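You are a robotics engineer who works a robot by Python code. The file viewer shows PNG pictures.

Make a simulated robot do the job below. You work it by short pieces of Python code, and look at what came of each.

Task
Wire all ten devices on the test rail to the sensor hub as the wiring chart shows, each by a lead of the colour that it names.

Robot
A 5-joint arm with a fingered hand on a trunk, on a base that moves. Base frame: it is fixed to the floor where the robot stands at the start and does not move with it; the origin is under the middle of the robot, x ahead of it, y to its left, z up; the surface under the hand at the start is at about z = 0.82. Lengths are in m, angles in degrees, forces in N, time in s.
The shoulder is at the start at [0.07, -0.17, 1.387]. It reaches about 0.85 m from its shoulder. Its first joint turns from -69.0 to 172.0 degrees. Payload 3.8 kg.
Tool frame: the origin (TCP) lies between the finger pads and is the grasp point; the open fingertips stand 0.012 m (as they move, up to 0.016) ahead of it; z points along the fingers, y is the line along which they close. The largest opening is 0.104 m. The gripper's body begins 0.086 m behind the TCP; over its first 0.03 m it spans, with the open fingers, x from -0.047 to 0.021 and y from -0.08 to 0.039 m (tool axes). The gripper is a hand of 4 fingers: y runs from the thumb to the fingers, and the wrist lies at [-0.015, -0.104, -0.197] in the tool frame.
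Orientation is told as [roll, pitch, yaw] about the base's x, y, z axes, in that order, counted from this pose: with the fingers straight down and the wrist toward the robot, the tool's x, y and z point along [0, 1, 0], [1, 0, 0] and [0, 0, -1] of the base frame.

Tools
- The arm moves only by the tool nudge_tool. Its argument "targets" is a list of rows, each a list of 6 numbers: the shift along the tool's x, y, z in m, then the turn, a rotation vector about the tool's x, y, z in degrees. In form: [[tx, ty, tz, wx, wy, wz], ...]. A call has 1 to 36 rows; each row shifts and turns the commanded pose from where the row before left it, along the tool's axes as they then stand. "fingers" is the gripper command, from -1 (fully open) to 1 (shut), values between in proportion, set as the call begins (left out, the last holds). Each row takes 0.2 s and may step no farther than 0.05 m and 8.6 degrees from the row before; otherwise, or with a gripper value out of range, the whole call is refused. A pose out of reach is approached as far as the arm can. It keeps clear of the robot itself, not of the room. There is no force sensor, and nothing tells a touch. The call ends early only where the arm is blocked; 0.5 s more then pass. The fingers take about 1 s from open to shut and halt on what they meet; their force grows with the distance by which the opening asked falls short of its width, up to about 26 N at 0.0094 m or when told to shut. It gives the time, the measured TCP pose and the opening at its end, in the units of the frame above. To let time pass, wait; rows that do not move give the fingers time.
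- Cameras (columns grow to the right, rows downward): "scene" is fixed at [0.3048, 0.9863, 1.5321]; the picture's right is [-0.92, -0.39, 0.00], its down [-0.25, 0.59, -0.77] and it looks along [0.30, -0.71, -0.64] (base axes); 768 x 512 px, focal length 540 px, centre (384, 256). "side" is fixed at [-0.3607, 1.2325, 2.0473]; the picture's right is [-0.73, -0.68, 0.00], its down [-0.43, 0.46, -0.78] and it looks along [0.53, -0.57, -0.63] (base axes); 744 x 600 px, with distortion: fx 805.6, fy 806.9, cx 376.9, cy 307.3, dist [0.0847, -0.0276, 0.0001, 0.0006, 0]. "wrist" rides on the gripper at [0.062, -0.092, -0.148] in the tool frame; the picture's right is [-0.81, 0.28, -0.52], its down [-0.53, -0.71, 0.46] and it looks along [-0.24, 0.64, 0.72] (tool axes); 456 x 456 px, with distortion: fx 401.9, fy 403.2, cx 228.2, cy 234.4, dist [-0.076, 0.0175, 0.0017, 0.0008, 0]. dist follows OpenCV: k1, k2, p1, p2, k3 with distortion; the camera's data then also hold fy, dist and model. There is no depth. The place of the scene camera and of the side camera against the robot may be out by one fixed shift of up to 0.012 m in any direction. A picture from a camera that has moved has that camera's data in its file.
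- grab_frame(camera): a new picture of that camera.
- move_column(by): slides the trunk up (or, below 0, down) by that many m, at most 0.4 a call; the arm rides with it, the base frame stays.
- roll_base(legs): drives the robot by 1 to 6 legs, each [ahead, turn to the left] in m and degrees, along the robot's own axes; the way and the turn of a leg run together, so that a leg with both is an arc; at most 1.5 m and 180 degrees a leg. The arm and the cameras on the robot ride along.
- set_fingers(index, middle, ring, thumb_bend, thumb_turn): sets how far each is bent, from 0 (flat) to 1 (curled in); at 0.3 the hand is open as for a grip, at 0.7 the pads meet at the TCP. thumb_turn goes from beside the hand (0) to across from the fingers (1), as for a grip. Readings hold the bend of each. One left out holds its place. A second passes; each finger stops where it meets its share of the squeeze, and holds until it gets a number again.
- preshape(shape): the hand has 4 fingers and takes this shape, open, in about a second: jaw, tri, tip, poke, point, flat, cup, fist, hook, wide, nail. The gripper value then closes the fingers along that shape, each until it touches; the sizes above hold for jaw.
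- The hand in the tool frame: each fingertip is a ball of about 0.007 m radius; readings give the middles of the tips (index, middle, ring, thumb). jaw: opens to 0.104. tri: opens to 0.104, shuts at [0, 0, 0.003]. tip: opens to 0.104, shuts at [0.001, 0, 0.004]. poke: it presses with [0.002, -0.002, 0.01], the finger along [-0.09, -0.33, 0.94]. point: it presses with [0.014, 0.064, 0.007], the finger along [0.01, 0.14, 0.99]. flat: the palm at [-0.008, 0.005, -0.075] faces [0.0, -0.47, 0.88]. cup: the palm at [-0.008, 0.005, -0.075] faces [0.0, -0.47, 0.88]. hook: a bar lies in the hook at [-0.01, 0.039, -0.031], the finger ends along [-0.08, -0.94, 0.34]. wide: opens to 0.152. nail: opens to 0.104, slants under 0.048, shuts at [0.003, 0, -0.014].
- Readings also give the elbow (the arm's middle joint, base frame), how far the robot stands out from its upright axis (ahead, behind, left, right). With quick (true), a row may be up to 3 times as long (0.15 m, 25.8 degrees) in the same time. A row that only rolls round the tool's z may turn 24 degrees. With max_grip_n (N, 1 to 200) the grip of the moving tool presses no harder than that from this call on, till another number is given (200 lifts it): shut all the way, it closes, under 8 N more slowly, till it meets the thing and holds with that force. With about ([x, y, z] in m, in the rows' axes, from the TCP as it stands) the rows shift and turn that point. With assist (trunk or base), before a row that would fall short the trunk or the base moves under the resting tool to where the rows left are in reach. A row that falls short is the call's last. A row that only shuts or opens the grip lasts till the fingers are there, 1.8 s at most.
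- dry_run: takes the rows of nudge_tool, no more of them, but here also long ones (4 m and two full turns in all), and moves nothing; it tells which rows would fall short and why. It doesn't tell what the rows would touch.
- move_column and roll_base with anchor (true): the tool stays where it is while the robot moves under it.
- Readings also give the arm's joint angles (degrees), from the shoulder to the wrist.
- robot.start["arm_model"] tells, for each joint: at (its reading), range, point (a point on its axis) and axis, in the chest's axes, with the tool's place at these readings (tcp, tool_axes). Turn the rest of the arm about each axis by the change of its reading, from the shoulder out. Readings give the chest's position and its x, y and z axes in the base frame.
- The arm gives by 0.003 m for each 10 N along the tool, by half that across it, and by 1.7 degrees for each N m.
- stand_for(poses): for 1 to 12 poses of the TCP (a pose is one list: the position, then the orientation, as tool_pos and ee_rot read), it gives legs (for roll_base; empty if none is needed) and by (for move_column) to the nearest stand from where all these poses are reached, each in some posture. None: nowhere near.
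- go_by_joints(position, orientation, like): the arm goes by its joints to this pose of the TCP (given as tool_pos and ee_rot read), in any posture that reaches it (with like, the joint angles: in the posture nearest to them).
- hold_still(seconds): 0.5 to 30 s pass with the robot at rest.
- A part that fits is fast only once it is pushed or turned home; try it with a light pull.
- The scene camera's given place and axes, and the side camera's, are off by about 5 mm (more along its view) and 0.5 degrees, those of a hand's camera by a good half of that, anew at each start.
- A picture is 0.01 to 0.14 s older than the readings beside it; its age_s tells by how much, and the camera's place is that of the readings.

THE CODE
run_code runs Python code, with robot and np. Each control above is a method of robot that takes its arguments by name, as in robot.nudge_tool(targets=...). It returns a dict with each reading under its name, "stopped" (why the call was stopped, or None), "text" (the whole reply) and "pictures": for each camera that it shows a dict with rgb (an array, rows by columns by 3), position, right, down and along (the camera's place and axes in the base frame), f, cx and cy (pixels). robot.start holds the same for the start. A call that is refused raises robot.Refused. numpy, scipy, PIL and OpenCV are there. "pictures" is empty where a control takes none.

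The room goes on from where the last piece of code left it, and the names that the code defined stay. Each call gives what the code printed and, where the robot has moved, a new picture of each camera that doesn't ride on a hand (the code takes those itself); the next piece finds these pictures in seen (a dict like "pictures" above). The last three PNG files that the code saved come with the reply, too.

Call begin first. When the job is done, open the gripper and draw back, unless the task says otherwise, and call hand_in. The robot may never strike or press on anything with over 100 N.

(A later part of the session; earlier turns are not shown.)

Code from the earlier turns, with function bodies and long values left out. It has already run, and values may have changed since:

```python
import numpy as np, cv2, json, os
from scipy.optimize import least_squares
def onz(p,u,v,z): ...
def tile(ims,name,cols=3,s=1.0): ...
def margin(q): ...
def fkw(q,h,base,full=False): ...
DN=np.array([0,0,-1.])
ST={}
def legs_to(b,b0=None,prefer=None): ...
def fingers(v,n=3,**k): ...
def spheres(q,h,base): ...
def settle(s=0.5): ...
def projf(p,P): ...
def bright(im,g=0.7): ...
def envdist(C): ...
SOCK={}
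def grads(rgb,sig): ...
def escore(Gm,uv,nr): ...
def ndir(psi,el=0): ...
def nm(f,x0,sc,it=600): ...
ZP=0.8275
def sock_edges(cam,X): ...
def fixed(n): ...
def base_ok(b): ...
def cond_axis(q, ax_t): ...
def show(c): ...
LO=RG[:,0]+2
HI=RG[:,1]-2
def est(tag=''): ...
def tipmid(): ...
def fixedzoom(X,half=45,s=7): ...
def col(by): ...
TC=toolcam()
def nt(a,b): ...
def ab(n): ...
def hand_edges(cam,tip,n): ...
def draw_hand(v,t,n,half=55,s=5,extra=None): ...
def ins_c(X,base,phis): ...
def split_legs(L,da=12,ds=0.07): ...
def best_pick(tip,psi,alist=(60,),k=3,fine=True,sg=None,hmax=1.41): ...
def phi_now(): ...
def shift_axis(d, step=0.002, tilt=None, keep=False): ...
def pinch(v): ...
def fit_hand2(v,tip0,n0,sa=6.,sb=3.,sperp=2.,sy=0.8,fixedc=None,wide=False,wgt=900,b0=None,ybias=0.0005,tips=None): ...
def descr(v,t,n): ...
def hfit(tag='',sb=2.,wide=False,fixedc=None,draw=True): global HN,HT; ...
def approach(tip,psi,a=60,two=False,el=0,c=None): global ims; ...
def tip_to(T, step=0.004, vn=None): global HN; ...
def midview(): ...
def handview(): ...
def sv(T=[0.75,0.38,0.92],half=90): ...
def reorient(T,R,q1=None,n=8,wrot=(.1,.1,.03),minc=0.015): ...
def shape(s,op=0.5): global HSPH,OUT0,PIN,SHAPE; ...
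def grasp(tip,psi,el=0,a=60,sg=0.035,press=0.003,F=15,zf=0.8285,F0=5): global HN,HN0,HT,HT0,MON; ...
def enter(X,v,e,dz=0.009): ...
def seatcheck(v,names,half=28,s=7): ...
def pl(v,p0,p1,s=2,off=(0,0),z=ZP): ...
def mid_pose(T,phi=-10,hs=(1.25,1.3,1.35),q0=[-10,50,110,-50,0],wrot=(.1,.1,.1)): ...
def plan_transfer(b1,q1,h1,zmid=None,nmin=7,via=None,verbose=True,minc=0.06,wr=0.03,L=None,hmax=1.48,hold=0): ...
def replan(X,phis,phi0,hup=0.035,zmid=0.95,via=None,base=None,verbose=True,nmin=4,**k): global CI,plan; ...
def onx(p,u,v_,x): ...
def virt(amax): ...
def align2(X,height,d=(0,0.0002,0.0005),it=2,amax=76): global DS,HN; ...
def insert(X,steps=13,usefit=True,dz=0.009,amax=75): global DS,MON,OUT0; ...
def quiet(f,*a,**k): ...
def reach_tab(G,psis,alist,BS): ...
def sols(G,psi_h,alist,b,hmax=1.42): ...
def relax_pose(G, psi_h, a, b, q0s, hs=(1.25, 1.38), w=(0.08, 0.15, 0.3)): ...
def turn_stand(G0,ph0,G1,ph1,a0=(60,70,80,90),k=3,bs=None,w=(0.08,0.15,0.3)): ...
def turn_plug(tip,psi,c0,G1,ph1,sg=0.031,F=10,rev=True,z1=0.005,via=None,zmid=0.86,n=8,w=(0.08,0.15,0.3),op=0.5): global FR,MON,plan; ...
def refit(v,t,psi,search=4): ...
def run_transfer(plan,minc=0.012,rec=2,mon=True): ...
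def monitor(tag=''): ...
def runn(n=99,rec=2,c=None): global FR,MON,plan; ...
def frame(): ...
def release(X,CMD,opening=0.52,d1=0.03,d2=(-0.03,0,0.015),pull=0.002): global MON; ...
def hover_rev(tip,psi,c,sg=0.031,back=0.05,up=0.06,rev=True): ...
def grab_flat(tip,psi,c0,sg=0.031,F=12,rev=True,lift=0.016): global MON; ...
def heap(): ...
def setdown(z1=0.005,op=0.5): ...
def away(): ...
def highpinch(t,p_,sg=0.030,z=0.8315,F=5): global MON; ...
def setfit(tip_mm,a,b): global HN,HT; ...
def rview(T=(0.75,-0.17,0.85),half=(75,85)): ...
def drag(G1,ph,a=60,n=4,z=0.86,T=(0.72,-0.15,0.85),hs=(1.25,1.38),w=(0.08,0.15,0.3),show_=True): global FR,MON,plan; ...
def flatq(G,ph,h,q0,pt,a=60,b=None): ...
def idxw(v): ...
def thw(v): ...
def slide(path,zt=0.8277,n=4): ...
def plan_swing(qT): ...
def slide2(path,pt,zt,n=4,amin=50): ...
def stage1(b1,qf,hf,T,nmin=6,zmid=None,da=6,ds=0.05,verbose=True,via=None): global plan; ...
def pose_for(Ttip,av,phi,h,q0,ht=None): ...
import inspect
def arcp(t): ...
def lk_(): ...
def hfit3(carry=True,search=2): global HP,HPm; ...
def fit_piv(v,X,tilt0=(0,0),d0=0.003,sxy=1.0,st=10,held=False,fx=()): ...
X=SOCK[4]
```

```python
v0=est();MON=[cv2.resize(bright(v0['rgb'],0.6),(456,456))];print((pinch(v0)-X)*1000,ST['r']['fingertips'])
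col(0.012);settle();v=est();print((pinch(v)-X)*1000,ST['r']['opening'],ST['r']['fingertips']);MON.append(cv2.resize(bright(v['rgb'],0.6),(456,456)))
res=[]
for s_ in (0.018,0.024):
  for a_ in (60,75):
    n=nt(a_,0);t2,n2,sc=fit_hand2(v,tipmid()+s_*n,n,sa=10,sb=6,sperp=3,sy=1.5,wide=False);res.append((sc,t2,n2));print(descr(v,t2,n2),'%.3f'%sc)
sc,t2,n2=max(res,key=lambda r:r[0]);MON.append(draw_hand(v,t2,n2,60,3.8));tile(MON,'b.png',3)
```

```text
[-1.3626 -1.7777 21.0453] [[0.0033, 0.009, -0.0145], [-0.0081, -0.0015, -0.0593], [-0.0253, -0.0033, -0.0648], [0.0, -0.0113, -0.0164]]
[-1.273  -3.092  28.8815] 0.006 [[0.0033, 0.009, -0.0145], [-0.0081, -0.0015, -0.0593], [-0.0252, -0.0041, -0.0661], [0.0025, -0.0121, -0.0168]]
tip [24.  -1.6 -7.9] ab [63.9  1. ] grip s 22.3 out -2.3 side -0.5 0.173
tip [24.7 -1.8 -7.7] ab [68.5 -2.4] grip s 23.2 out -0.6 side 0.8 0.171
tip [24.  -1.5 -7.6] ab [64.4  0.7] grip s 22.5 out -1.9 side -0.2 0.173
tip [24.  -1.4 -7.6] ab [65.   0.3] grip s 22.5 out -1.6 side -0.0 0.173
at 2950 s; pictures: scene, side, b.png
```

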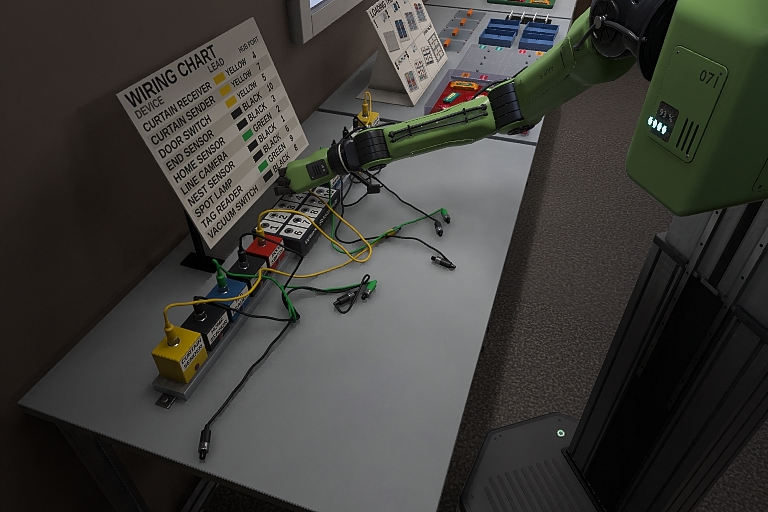

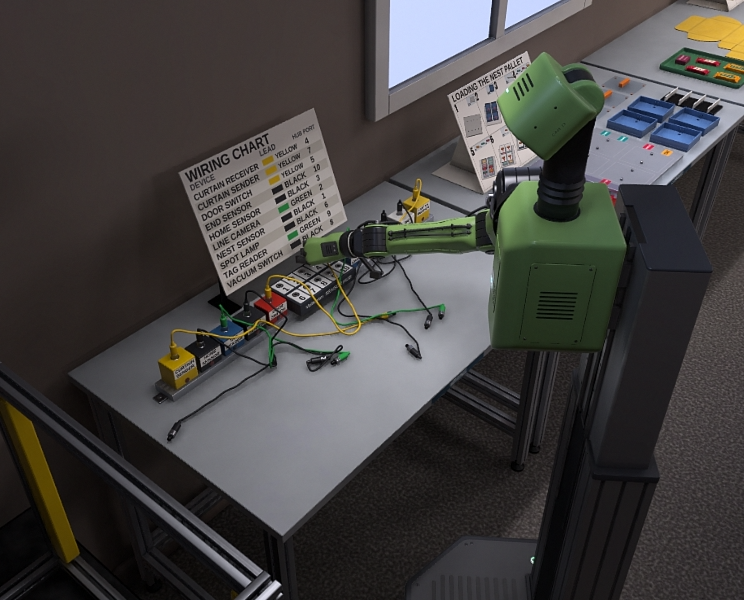

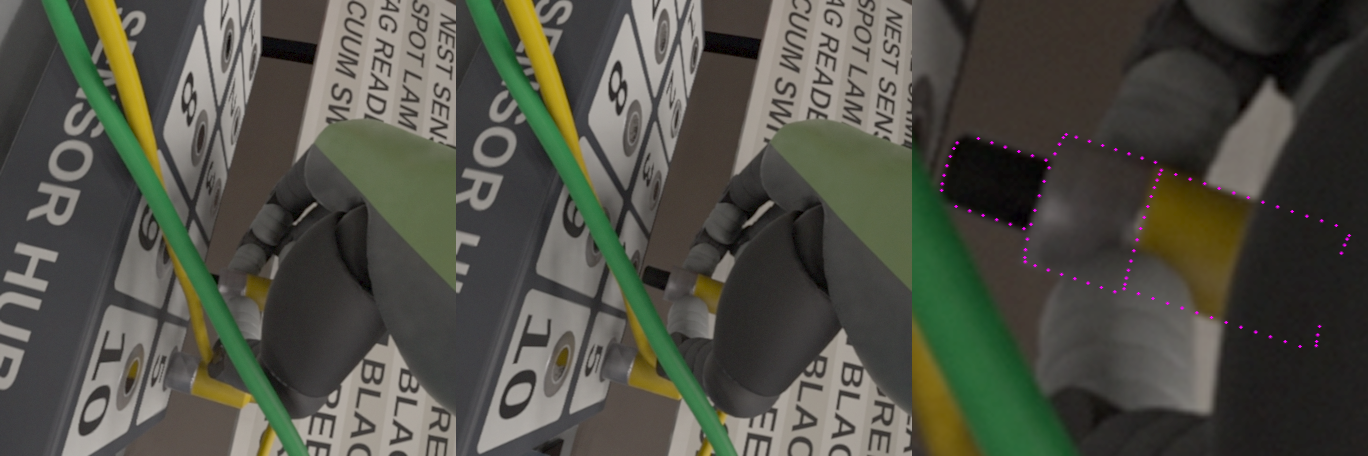

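```python
HT,HN=t2,n2;HT0,HN0=HT.copy(),HN.copy();MON=[]
col(0.02);settle();v=hfit('up1',sb=4);col(0.015);settle();v=hfit('up2',sb=4);v=hfit('up2',sb=4)
def freefit(v,t0,n0):
    g1=grads(v['rgb'],0.8);out=[]
    rayd=(t0-0.02*n0-TC['position']);rayd/=np.linalg.norm(rayd)
    for dd in (-6,-4,-2,0,2,4):
        e1=np.cross(rayd,n0);e1/=np.linalg.norm(e1);e2=np.cross(rayd,e1)
        def f(x):
            n=nt(x[2],x[3]);t=t0-0.02*n0+dd/1000*rayd+(x[0]*e1+x[1]*e2)/1000+0.02*n;return -escore(g1,*hand_edges(TC,t,n)[:2]),t,n
        s=nm(lambda x:f(x)[0],np.r_[0,0,ab(n0)],[.3,.3,2,2],300);c_,t,n=f(s.x);print(dd,'%.4f'%-c_,descr(v,t,n))
freefit(v,HT,HN);tile(MON,'b.png',3)
```

```text
up1 open 0.006 tip [24.5 -1.5 -7.9] ab [67.  -0.3] grip s 22.9 out -1.3 side 0.2 s 0.187
up2 open 0.006 tip [24.1 -0.7 -7.2] ab [64.8  1.9] grip s 22.5 out -2.8 side 0.3 s 0.226
up2 open 0.006 tip [24.1 -0.6 -7.2] ab [64.4  2.2] grip s 22.5 out -2.8 side 0.2 s 0.228
-6 0.2270 tip [ 24.9  -3.3 -11.2] ab [61.6  4.1] grip s 20.9 out -7.9 side -3.1
-4 0.2279 tip [24.6 -2.4 -9.8] ab [62.5  3.5] grip s 21.5 out -6.2 side -2.0
-2 0.2281 tip [24.3 -1.5 -8.4] ab [63.3  3. ] grip s 22.0 out -4.5 side -0.9
0 0.2279 tip [24.  -0.6 -7.1] ab [64.2  2.4] grip s 22.5 out -2.8 side 0.2
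2 0.2274 tip [23.8  0.3 -5.8] ab [65.3  1.6] grip s 22.8 out -1.1 side 1.3
4 0.2261 tip [23.5  1.1 -4.6] ab [66.5  0.8] grip s 23.1 out 0.6 side 2.5
at 2953 s; pictures: scene, side, b.png
```

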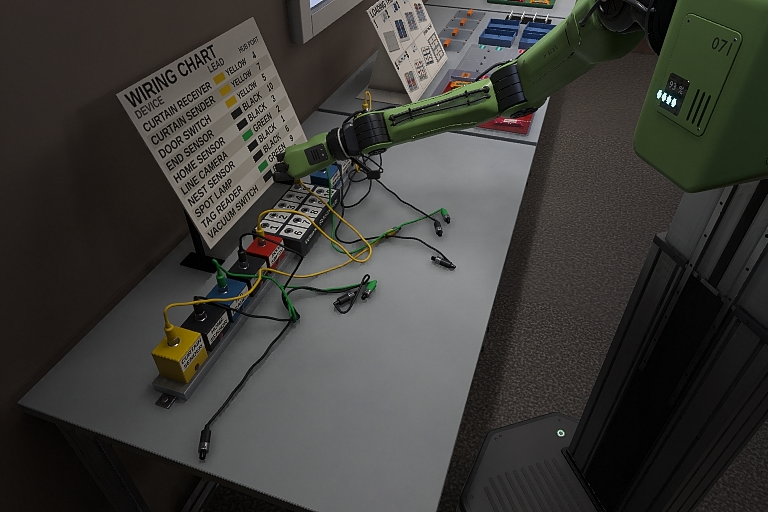

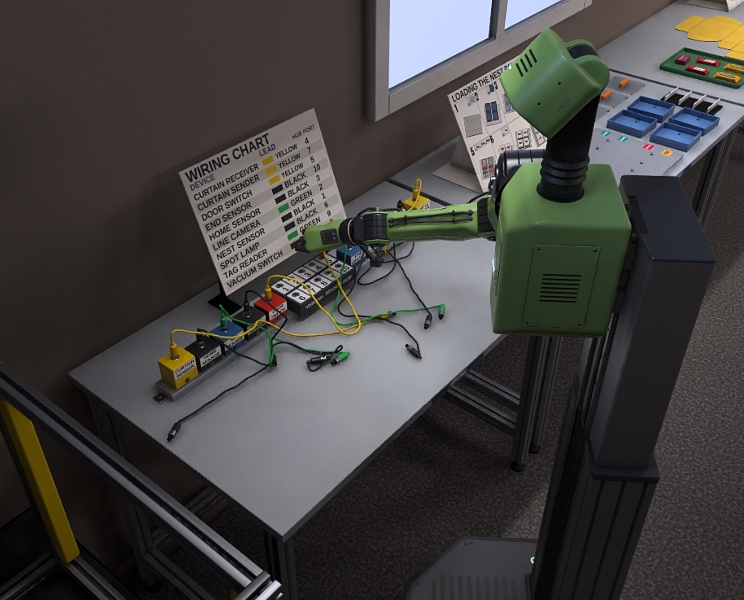

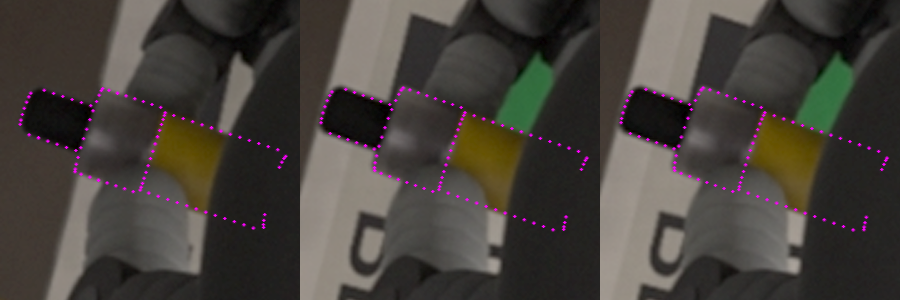

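```python
setfit([24.15,-1.05,-7.75],63.8,2.7);HT0,HN0=HT.copy(),HN.copy();MON=[]
col(-0.022);tip_to(X+[0,0,0.012],0.003);DS=np.array([0,.0002,.0005])
def probe(X,off,dep=0.0035,hh=0.003):
    v=est();e=X+DS+np.r_[off,hh]-(v['Pm']+v['Rm']@HT);shift_axis(e,0.002,tilt=DN);settle()
    v=est();e=X+DS+np.r_[off,hh]-(v['Pm']+v['Rm']@HT)
    z0=v['Pm'][2];shift_axis(e+[0,0,-hh-dep],0.001);settle();v=est();CMD=np.r_[v['Pm'][:2],z0+e[2]-hh-dep]
    tipw=v['Pm']+v['Rm']@HT;print('off',np.round(np.array(off)*1000,1),'e',np.round(e*1000,1),'lag %.1f'%((v['Pm']-CMD)[2]*1000),'tip',np.round((tipw-X)*1000,1),ST['r']['fingertips'][0],ST['r']['fingertips'][3])
    x,tt,nn=fit_piv(v,X,(0,0),0.002,sxy=2,st=5,held=True);return v,CMD,x
v,CMD,x=probe(X,[0,0]);print(v['position']-X);tile(MON,'b.png',4)
```

```text
off [0 0] e [-0.4  0.  -0.7] lag 1.5 tip [ 1.8  1.9 -1.5] [0.008, 0.009, -0.0129] [0.0013, -0.0105, -0.0169]
tilt [3.5 6.5] depth 2.1 off [0.3 1. ] | tip [25.2 -2.7 -8.5] ab [65.  -4.8] grip s 21.4 out -2.9 side -0.1 sc 0.11 open 0.0051 pinch [ 4.2  2.3 19.1]
[-0.1608 -0.0346  0.0321]
at 2960 s; pictures: scene, side, b.png
```

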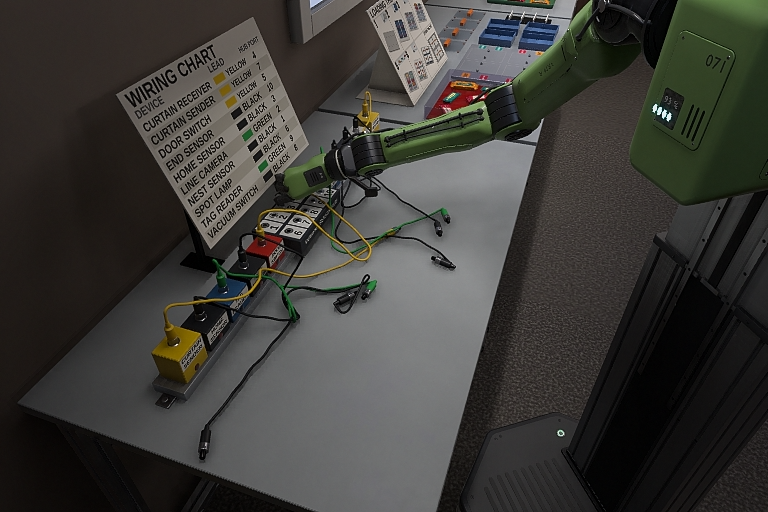

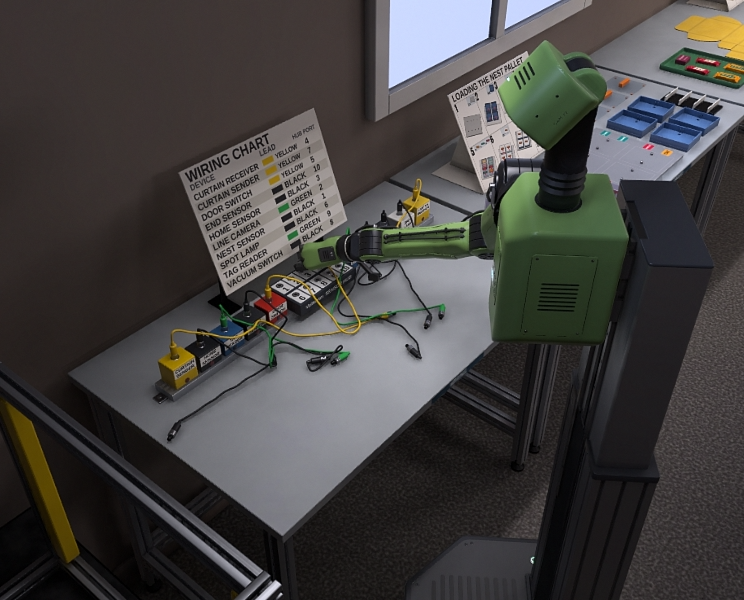

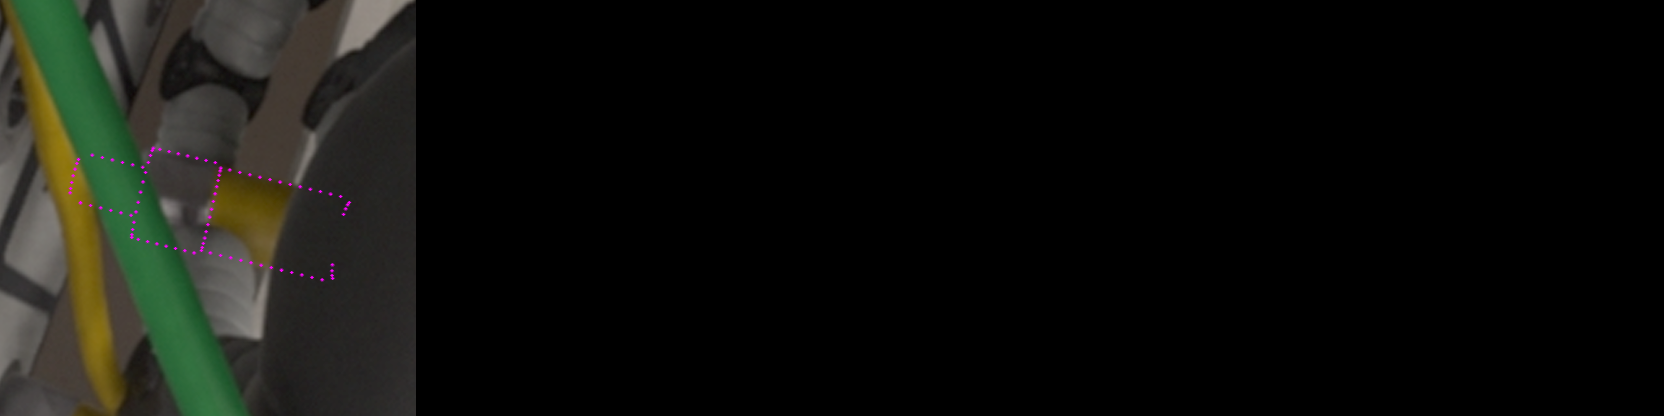

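```python
v=est();im=bright(v['rgb'],0.45);im=cv2.resize(im[170:440,120:390],(810,810),interpolation=cv2.INTER_CUBIC)
for k,Xs in ((4,SOCK[4]),(5,SOCK[5]),(9,SOCK[9])):
    uv=(sock_edges(v,Xs)[0]-[120,170]+0.5)*3-0.5
    for u in uv: cv2.circle(im,tuple(int(round(a)) for a in u),1,(255,0,255),-1)
tile([im]+[cv2.resize(x_,(810,810),interpolation=cv2.INTER_CUBIC) for x_ in fixedzoom(X+[0,0,0.02],25)],'b.png',3,0.65);print(phi_now(),ST['r']['fingertips'],np.round((v['Pm']+v['Rm']@HT-X)*1000,1))
```

```text
-21.724162471022854 [[0.008, 0.009, -0.0129], [-0.0081, -0.0015, -0.0593], [-0.0249, -0.0035, -0.0649], [0.0013, -0.0105, -0.0169]] [ 1.8  1.9 -1.5]
at 2960 s; pictures: b.png
```

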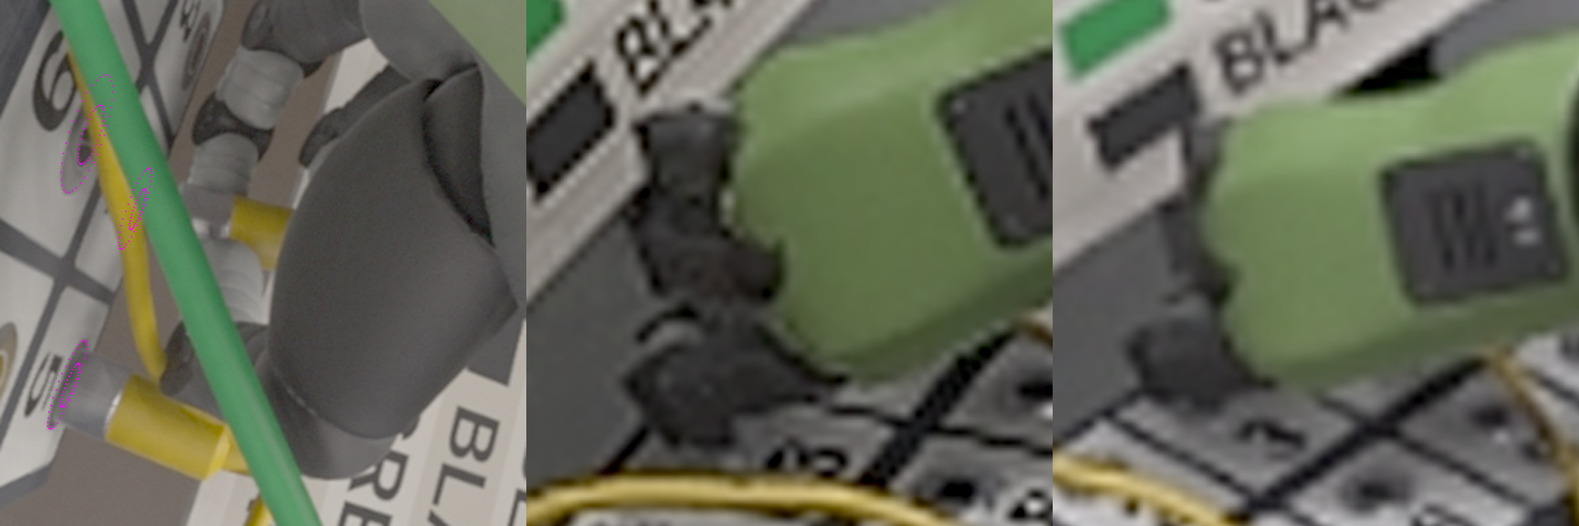

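```python
MON=[];col(0.015);col(0.03);settle();v=hfit('up',sb=4);v=hfit('up',sb=4);tile(MON,'b.png',4)
print(ST['h'],ST['q'])
for ph in (-22,-26,-30,-34,-38,-42,-46):
    for c in ins_c(X,ST['base'],(ph,)): show(c)
```

```text
up open 0.0045 tip [23.9 -2.  -7.9] ab [67.3 -0.7] grip s 22.7 out -2.7 side -0.3 s 0.220
up open 0.0045 tip [23.9 -1.8 -7.6] ab [67.6 -0.9] grip s 22.8 out -2.2 side -0.1 s 0.219
1.3813 [ -1.1  42.9  71.  -10.8 -28.3]
at 2962 s; pictures: scene, side, b.png
```

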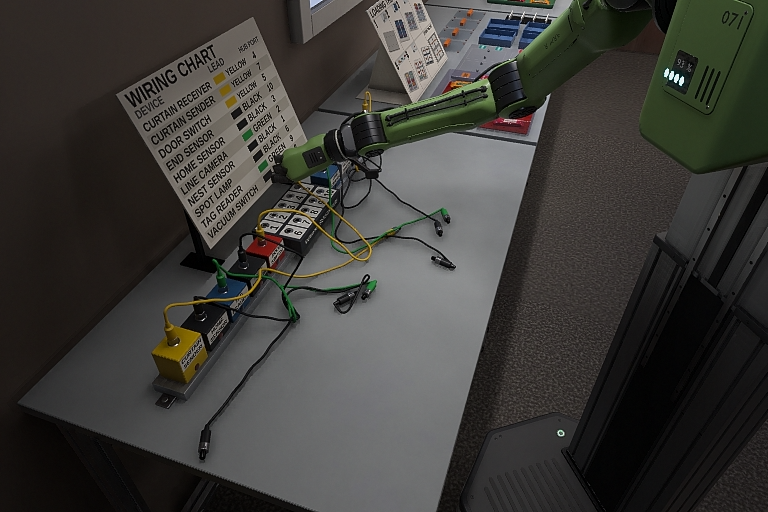

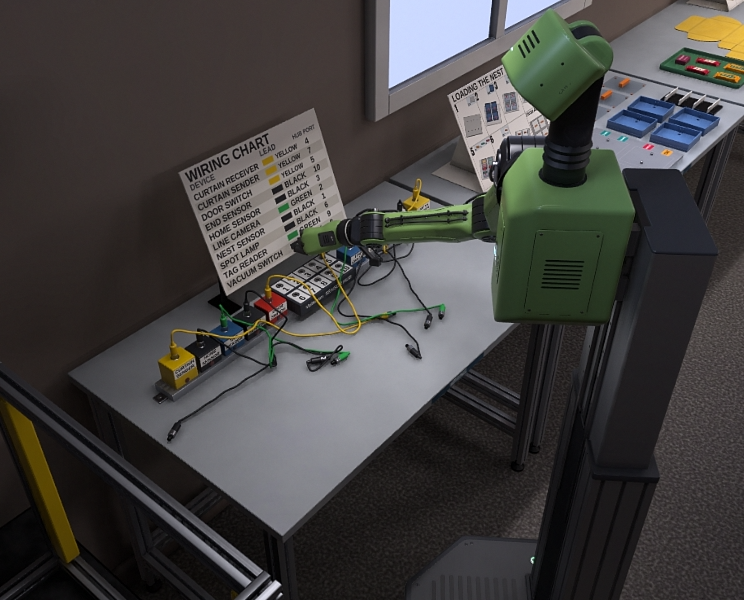

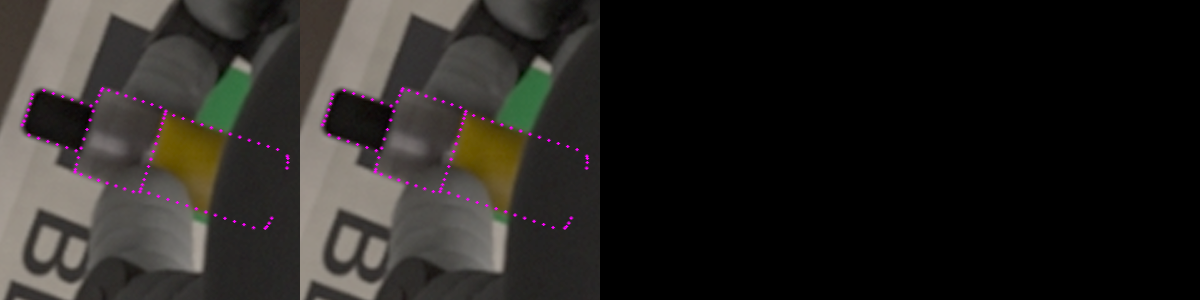

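```python
b1=np.array([0.12,0.25,30.]);en=relax_pose(np.r_[0.62,-0.11,0.8285],90,66,b1,[np.array([-45,63,63,29,105.])],hs=(1.33,));print(np.round(en['q']),en['h'],en['er'])
plan=plan_transfer(b1,en['q'],en['h']+0.025,zmid=0.955,nmin=11,via=[0.68,0.08,0.95],L=split_legs(legs_to(b1),da=2.5),hold=3,verbose=False,minc=0.04);print(min(p_['c'] for p_ in plan))
FR=[];run_transfer(plan,rec=0,mon=False);settle();v=est();print(pinch(v),ST['r']['opening']);tile([cv2.resize(bright(v['rgb'],0.6),(600,600))]+rview((0.68,-0.05,0.87)),'b.png',3,0.85)
```

```text
[-46.  64.  69.  20. 101.] 1.3364785105320223 [-0.0774 -0.087   0.0084]
0.024930548903347137
[ 0.6178 -0.1114  0.8538] 0.0045
at 2990 s; pictures: scene, side, b.png
```

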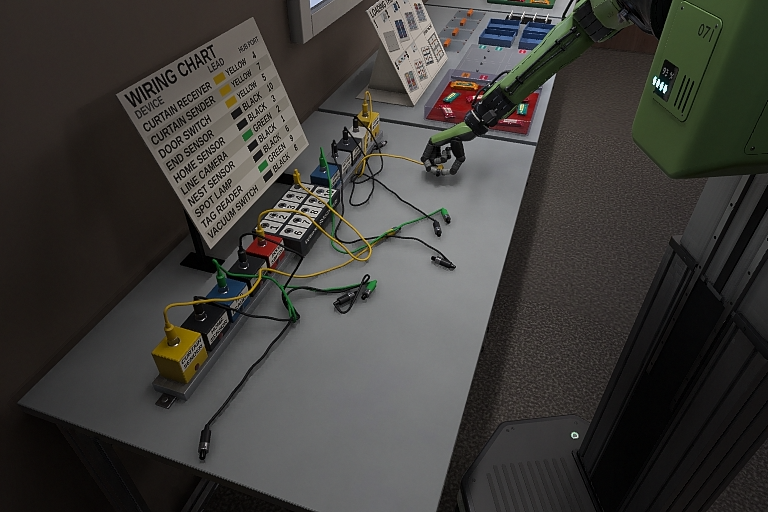

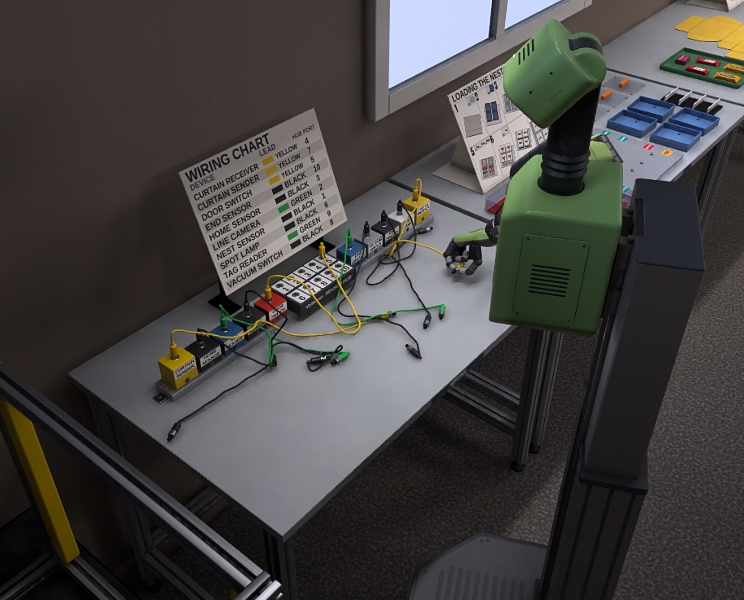

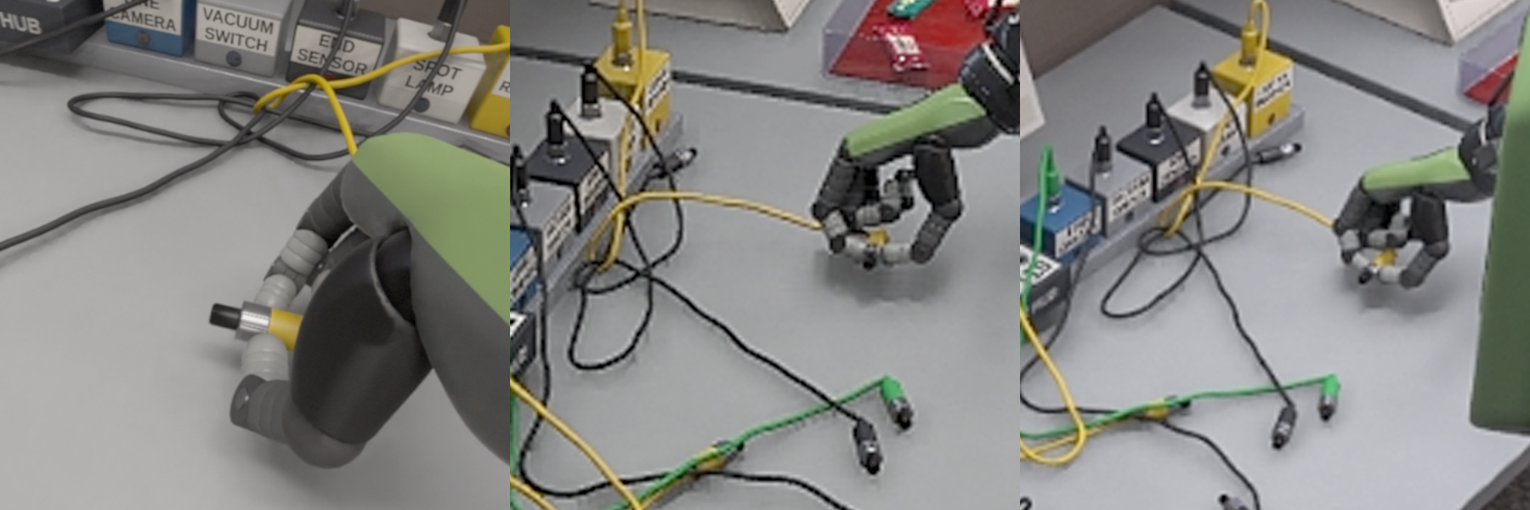

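```python
col(-0.0245);settle();fingers(0.3,6);settle();col(0.02);col(0.02);settle();v=est();tile([cv2.resize(bright(v['rgb'],0.6),(600,600))]+rview((0.66,-0.08,0.84)),'b.png',3,0.85)
```

```text
at 2997 s; pictures: scene, side, b.png
```

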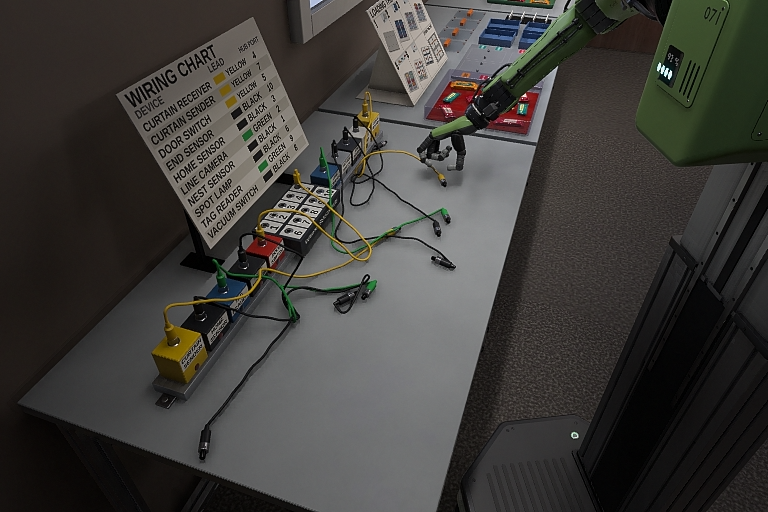

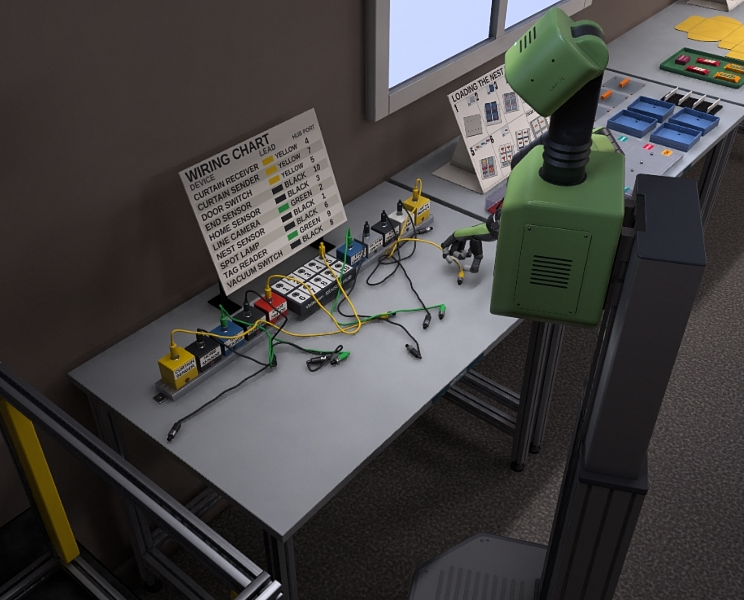

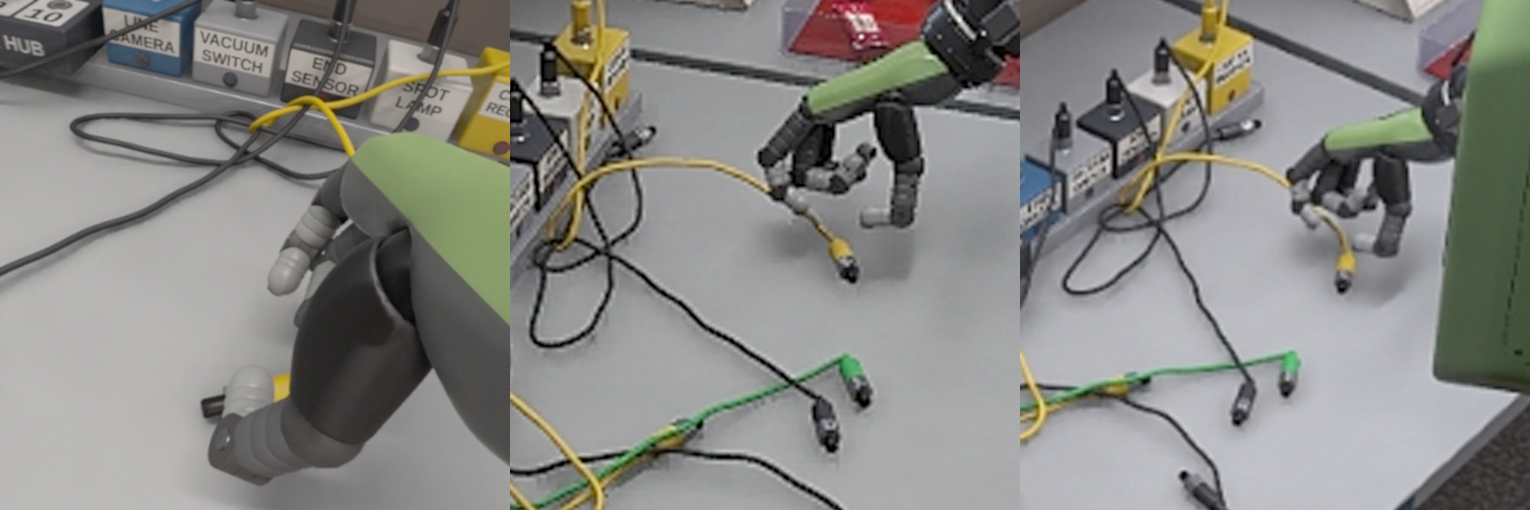

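```python
def rv(k,p,T,z=ZP,W=510,half=(75,85)):
    # pixel p of panel k (0 scene, 1 side) in the tile [wrist, scene, side] -> table point
    c=fixed(('scene','side')[k]);u=np.round(projf(c,np.array(T))[0])+(np.array(p)-[W*(k+1.5),W/2])*2*half[k]/W;return onz(c,u[0],u[1],z)
T0_=(0.66,-0.08,0.84);a_,b_=rv(0,(851,279),T0_),rv(0,(836,242),T0_);a2,b2=rv(1,(1343,290),T0_),rv(1,(1347,254),T0_);print(a_,b_,a2,b2)
t_=(a_+a2)/2;p_=np.degrees(np.arctan2(*(a_+a2-b_-b2)[1::-1]));print(t_,p_)
cs_=best_pick(t_,p_,k=4)
```

```text
[ 0.5995 -0.0943  0.8275] [ 0.6251 -0.1374  0.8275] [ 0.5965 -0.0937  0.8275] [ 0.626  -0.136   0.8275]
[ 0.598  -0.094   0.8275] 122.85083821941758
{'tot': np.float64(0.742), 'score': np.float64(0.979), 'base': array([ 0.  ,  0.05, 60.  ]), 'h': np.float64(1.308), 'q': array([-46.415,  61.885,  43.551,  51.697, 101.163]), 'sl': np.float64(-7.435), 'a': np.int64(60)}
{'tot': np.float64(0.733), 'score': np.float64(0.956), 'base': array([-0.08,  0.05, 50.  ]), 'h': np.float64(1.176), 'q': array([-45.832,  84.125,  48.455,  53.352, 116.377]), 'sl': np.float64(-26.282), 'a': np.int64(60)}
{'tot': np.float64(0.731), 'score': np.float64(1.0), 'base': array([-0.04,  0.  , 60.  ]), 'h': np.float64(1.28), 'q': array([-45.786,  68.173,  49.084,  45.899, 107.476]), 'sl': np.float64(-8.406), 'a': np.int64(60)}
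{'tot': np.float64(0.724), 'score': np.float64(0.914), 'base': array([-0.04,  0.1 , 50.  ]), 'h': np.float64(1.213), 'q': array([-47.57 ,  77.458,  44.747,  57.315, 109.5  ]), 'sl': np.float64(-15.121), 'a': np.int64(60)}
at 2997 s; pictures: none, as the robot has not moved
```

```python
def here_pick(tip,psi,a=60,base=None,seeds=None,sg=0.034):
    base=ST['base'] if base is None else np.array(base,float);G=np.array(tip)-sg*ndir(psi);G[2]=0.8285
    en=relax_pose(G,psi,a,base,seeds or [ST['q'],np.array([-50,70,65,35,100.])],hs=(1.25,1.35),w=(1,0.3,0.5));print(np.round(en['q']),round(en['h'],3),'er',np.round(en['er'],1),'ep %.4f'%en['ep'],'margin %.0f'%margin(en['q']))
    return dict(base=base,h=en['h'],q=en['q'],a=a,sl=0)
for a_ in (55,60,65): c=here_pick(t_,p_,a_)
```

```text
[-54.  81.  53.  66. 100.] 1.208 er [ 0.   0.1 -0. ] ep 0.0000 margin 12
[-54.  81.  56.  59.  96.] 1.23 er [ 0.  0. -0.] ep 0.0000 margin 12
[-55.  80.  60.  52.  92.] 1.25 er [ 0.  0. -0.] ep 0.0000 margin 11
at 2997 s; pictures: none, as the robot has not moved
```

```python
c=here_pick(t_,p_,60);col(0.03);tip,psi,el=approach(t_,p_,60,c=c)
```

```text
[-54.  81.  56.  59.  96.] 1.23 er [ 0.  0. -0.] ep 0.0000 margin 12
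plug [ 0.5975 -0.0945  0.8275] 122.44854876760971 0.2653256870753121
at 3004 s; pictures: scene, side, a.png
```

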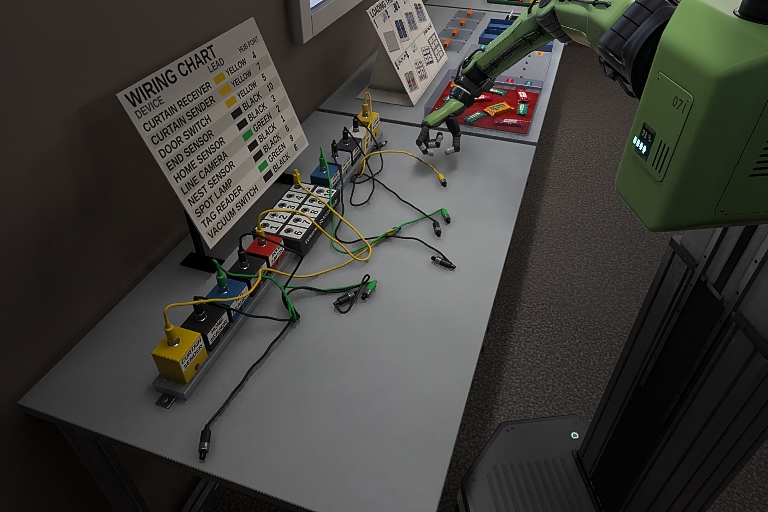

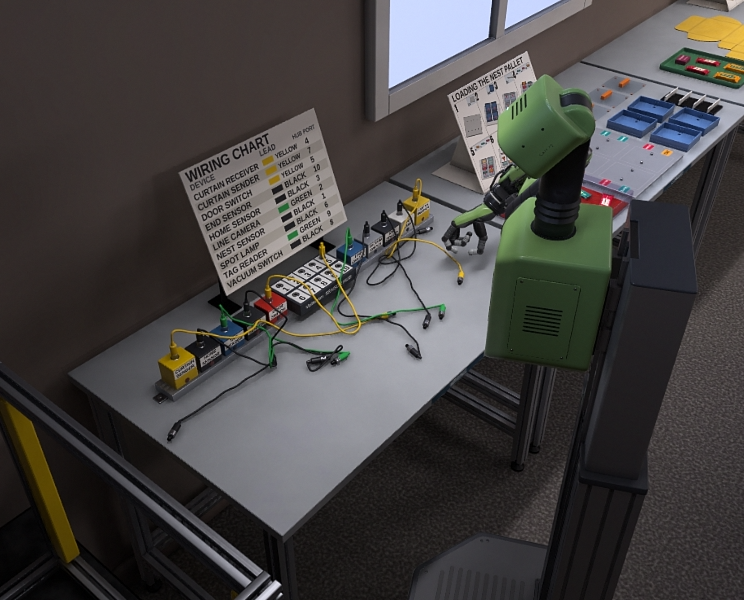

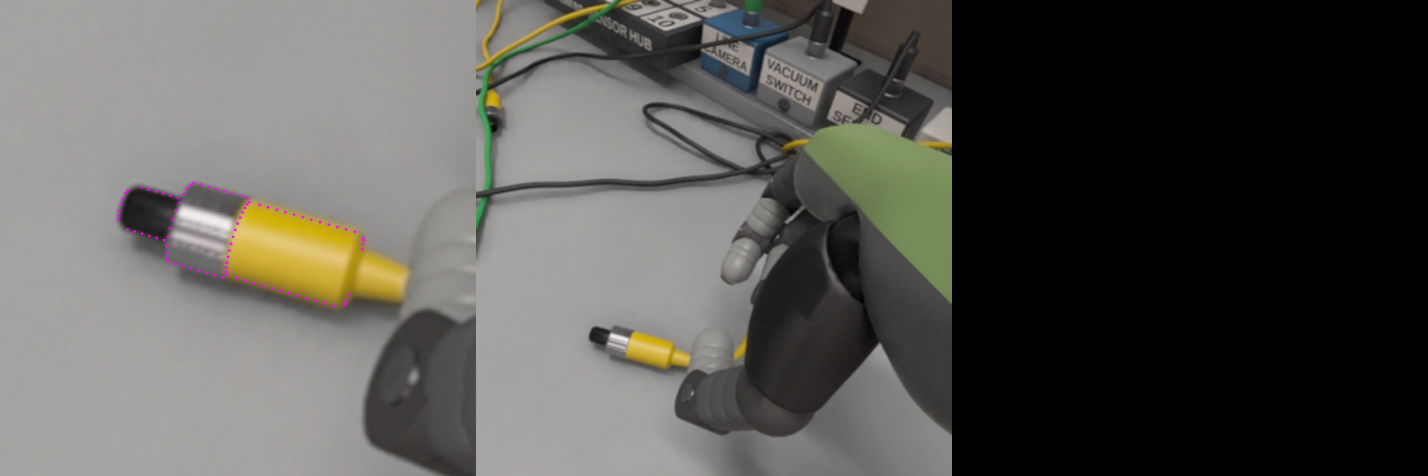

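```python
v=grasp(tip,psi,el,sg=0.034);X=SOCK[4];col(0.04)
def ins_here(X,hs=(1.18,1.22,1.26,1.30,1.34,1.38),base=None,up=0.0):
    base=ST['base'] if base is None else np.array(base,float);out=[]
    for h in hs:
        def f(q):
            p,R=fkw(q,h,base);return np.r_[(p+R@HT-X-[0,0,up])*1000,(R@HN-DN)*57.3*0.7]
        s=least_squares(f,np.array([5,40,85,-30,-25.]),bounds=(LO,HI),x_scale=10.);q=s.x;p,R=fkw(q,h,base);ph=np.degrees(np.arctan2(R[1,2],R[0,2]));C_,rr_=spheres(q,h,base)
        print('h %.2f'%h,np.round(q),'phi %.0f'%ph,'res %.1f'%np.abs(s.fun).max(),'cond',np.round(cond_axis(q,HN),2),'arm clear %.3f'%np.delete((envdist(C_)-rr_)[-9:],[1,2]).min());out.append(dict(h=h,q=q,base=base,phi=ph,res=np.abs(s.fun).max()))
    return out
o_=ins_here(X)
```

```text
pre err [ 0.2026 -0.9098  0.5573] [-0.0097 -0.209   0.0537]
down [1.7434 0.5855 0.275 ] [[0.0019, 0.0203, -0.0142], [-0.0092, -0.0031, -0.0465], [-0.0254, -0.0074, -0.0549], [0.001, -0.0214, -0.0148]]
pressed z [np.float64(0.8277), np.float64(0.829)]
shut open 0.0104 tip [34.9 -3.8 -0.8] ab [66.3 -4.5] grip s 34.8 out 0.2 side 0.5 s 0.279
lift open 0.0086 tip [34.4 -4.6  0.4] ab [64.8 -5.8] grip s 34.6 out -0.3 side 0.5 s 0.268
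firm open 0.0085 tip [34.2 -4.1  0.2] ab [64.6 -5.1] grip s 34.6 out -0.7 side 0.9 s 0.274
h 1.18 [ 13.  38.  97. -44. -31.] phi -32 res 0.0 cond [0.4  0.11] arm clear 0.035
h 1.22 [ 11.  36.  92. -36. -33.] phi -29 res 0.0 cond [0.41 0.11] arm clear 0.067
h 1.26 [  9.  34.  86. -27. -35.] phi -27 res 0.0 cond [0.41 0.1 ] arm clear 0.098
h 1.30 [  9.  32.  79. -19. -37.] phi -25 res 0.0 cond [0.43 0.09] arm clear 0.111
h 1.34 [ 11.  29.  70. -11. -40.] phi -24 res 0.0 cond [0.47 0.09] arm clear 0.111
h 1.38 [ 13.  27.  59.  -2. -43.] phi -24 res 0.0 cond [0.56 0.09] arm clear 0.111
at 3017 s; pictures: scene, side, b.png
```

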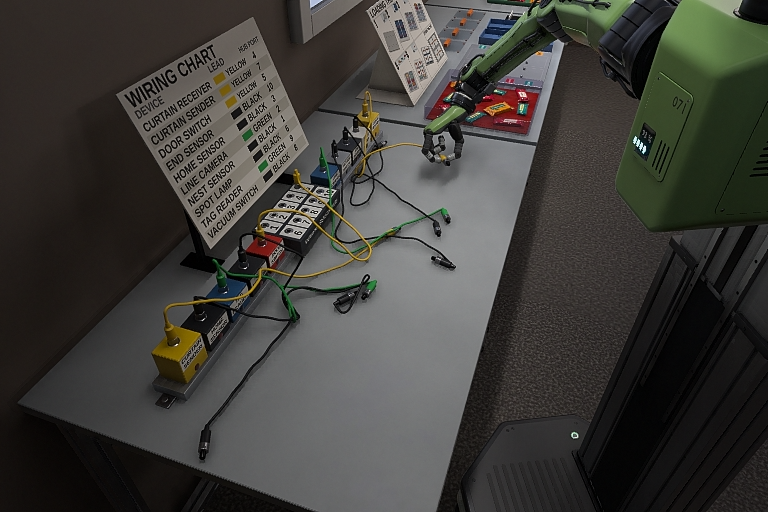

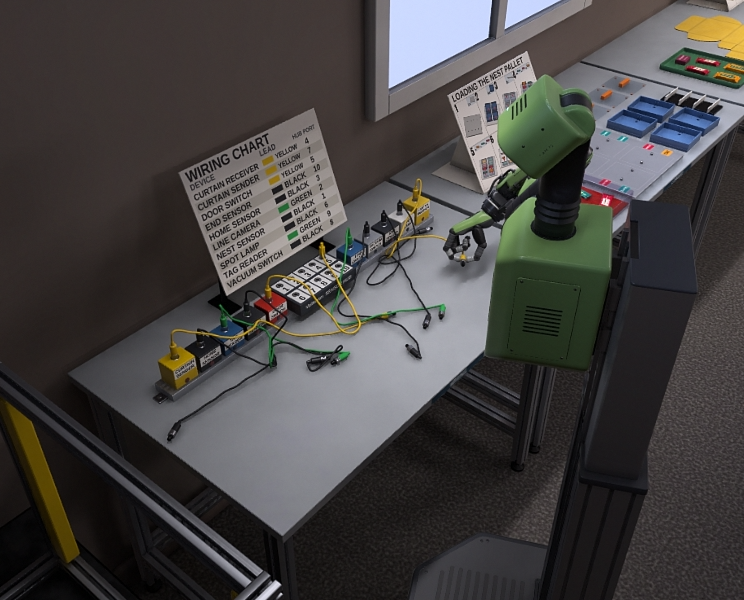

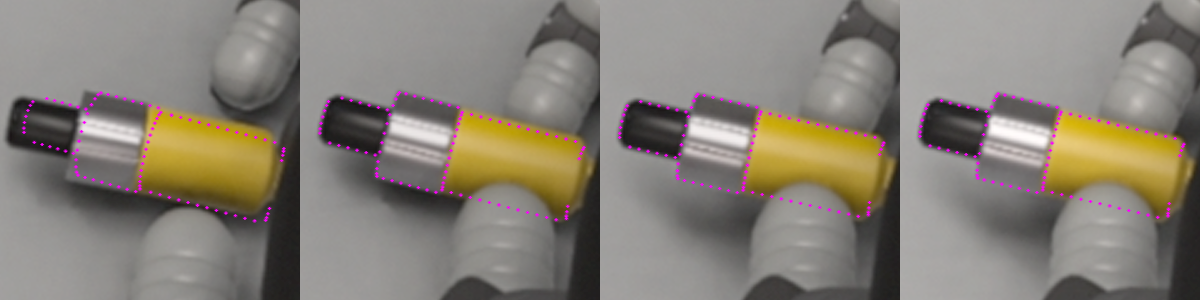

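```python
keep=HT.copy(),HN.copy();m_=tipmid();HN=nt(71,-4);HT=m_+0.0346*HN
for b in ([0.12,0.25,20],[0.12,0.25,10],[0.163,0.275,30],[0.163,0.275,20]):
    print(b,base_ok(b));ins_here(X,(1.22,1.28,1.34),b)
HT,HN=keep
```

```text
[0.12, 0.25, 20] True
h 1.22 [ 20.  19.  86. -30. -57.] phi -29 res 0.0 cond [0.38 0.07] arm clear 0.038
h 1.28 [ 19.  17.  75. -18. -58.] phi -27 res 0.0 cond [0.43 0.07] arm clear 0.093
h 1.34 [ 20.  15.  61.  -5. -60.] phi -27 res 0.0 cond [0.54 0.06] arm clear 0.104
[0.12, 0.25, 10] True
h 1.22 [ 27.   4.  78. -28. -71.] phi -31 res 0.0 cond [0.41 0.07] arm clear 0.042
h 1.28 [ 26.   4.  67. -16. -72.] phi -30 res 0.0 cond [0.48 0.06] arm clear 0.100
h 1.34 [ 28.   3.  51.  -2. -72.] phi -30 res 0.0 cond [0.66 0.06] arm clear 0.104
[0.163, 0.275, 30] False
h 1.22 [ -6.  49.  99. -19. -25.] phi -16 res 0.0 cond [0.74 0.31] arm clear 0.102
h 1.28 [ -4.  42.  89. -10. -32.] phi -16 res 0.0 cond [0.46 0.18] arm clear 0.101
h 1.34 [ -1.  35.  76.  -1. -39.] phi -16 res 0.0 cond [0.42 0.13] arm clear 0.102
[0.163, 0.275, 20] False
h 1.22 [ 11.  24.  96. -32. -51.] phi -28 res 0.0 cond [0.36 0.08] arm clear 0.031
h 1.28 [  9.  22.  87. -20. -53.] phi -27 res 0.0 cond [0.38 0.07] arm clear 0.084
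h 1.34 [ 10.  19.  74.  -8. -56.] phi -26 res 0.0 cond [0.44 0.06] arm clear 0.104
at 3017 s; pictures: none, as the robot has not moved
```

```python
keep=HT.copy(),HN.copy();m_=tipmid();HN=nt(69,-4.5);HT=m_+0.0346*HN
CI=ins_here(X,(1.235,),[0.12,0.25,18])[0];HT,HN=keep
plan=plan_transfer(CI['base'],CI['q'],CI['h']+0.055,zmid=0.965,nmin=13,via=[0.68,0.08,0.965],L=split_legs(legs_to(CI['base']),da=2.5),hold=5,verbose=False);print(min(p_['c'] for p_ in plan),[round(p_['dq']) for p_ in plan])
runn(rec=0)
```

```text
h 1.24 [ 21.  15.  82. -29. -59.] phi -30 res 0.0 cond [0.4  0.07] arm clear 0.051
0.046774348454995854 [12, 12, 12, 12, 12, 12, 12, 12, 12, 12, 12, 12, 12]
[12 a64 b-5 o-1.8] [11 a65 b-4 o-1.5] [10 a65 b-4 o-1.9] [9 a67 b-3 o-1.2] [8 a67 b-3 o-1.7] [7 a69 b-4 o-1.2] [6 a69 b-3 o-1.4] [5 a73 b-3 o-1.6] [4 a78 b-1 o-1.5] [3 a84 b0 o-1.1] [2 a91 b1 o-0.5] [1 a95 b3 o-0.0] [0 a104 b-0 o-0.2] 
there open 0.0085 tip [ 38.4  -2.3 -25.3] ab [107.4  -1.3] grip s 37.4 out -0.2 side 0.5 s 0.244
   tip-X [-21.5  11.4  59.9] n [-0.51  0.36 -0.78] tilt 38.8 phi -30
at 3064 s; pictures: scene, side, b.png
```

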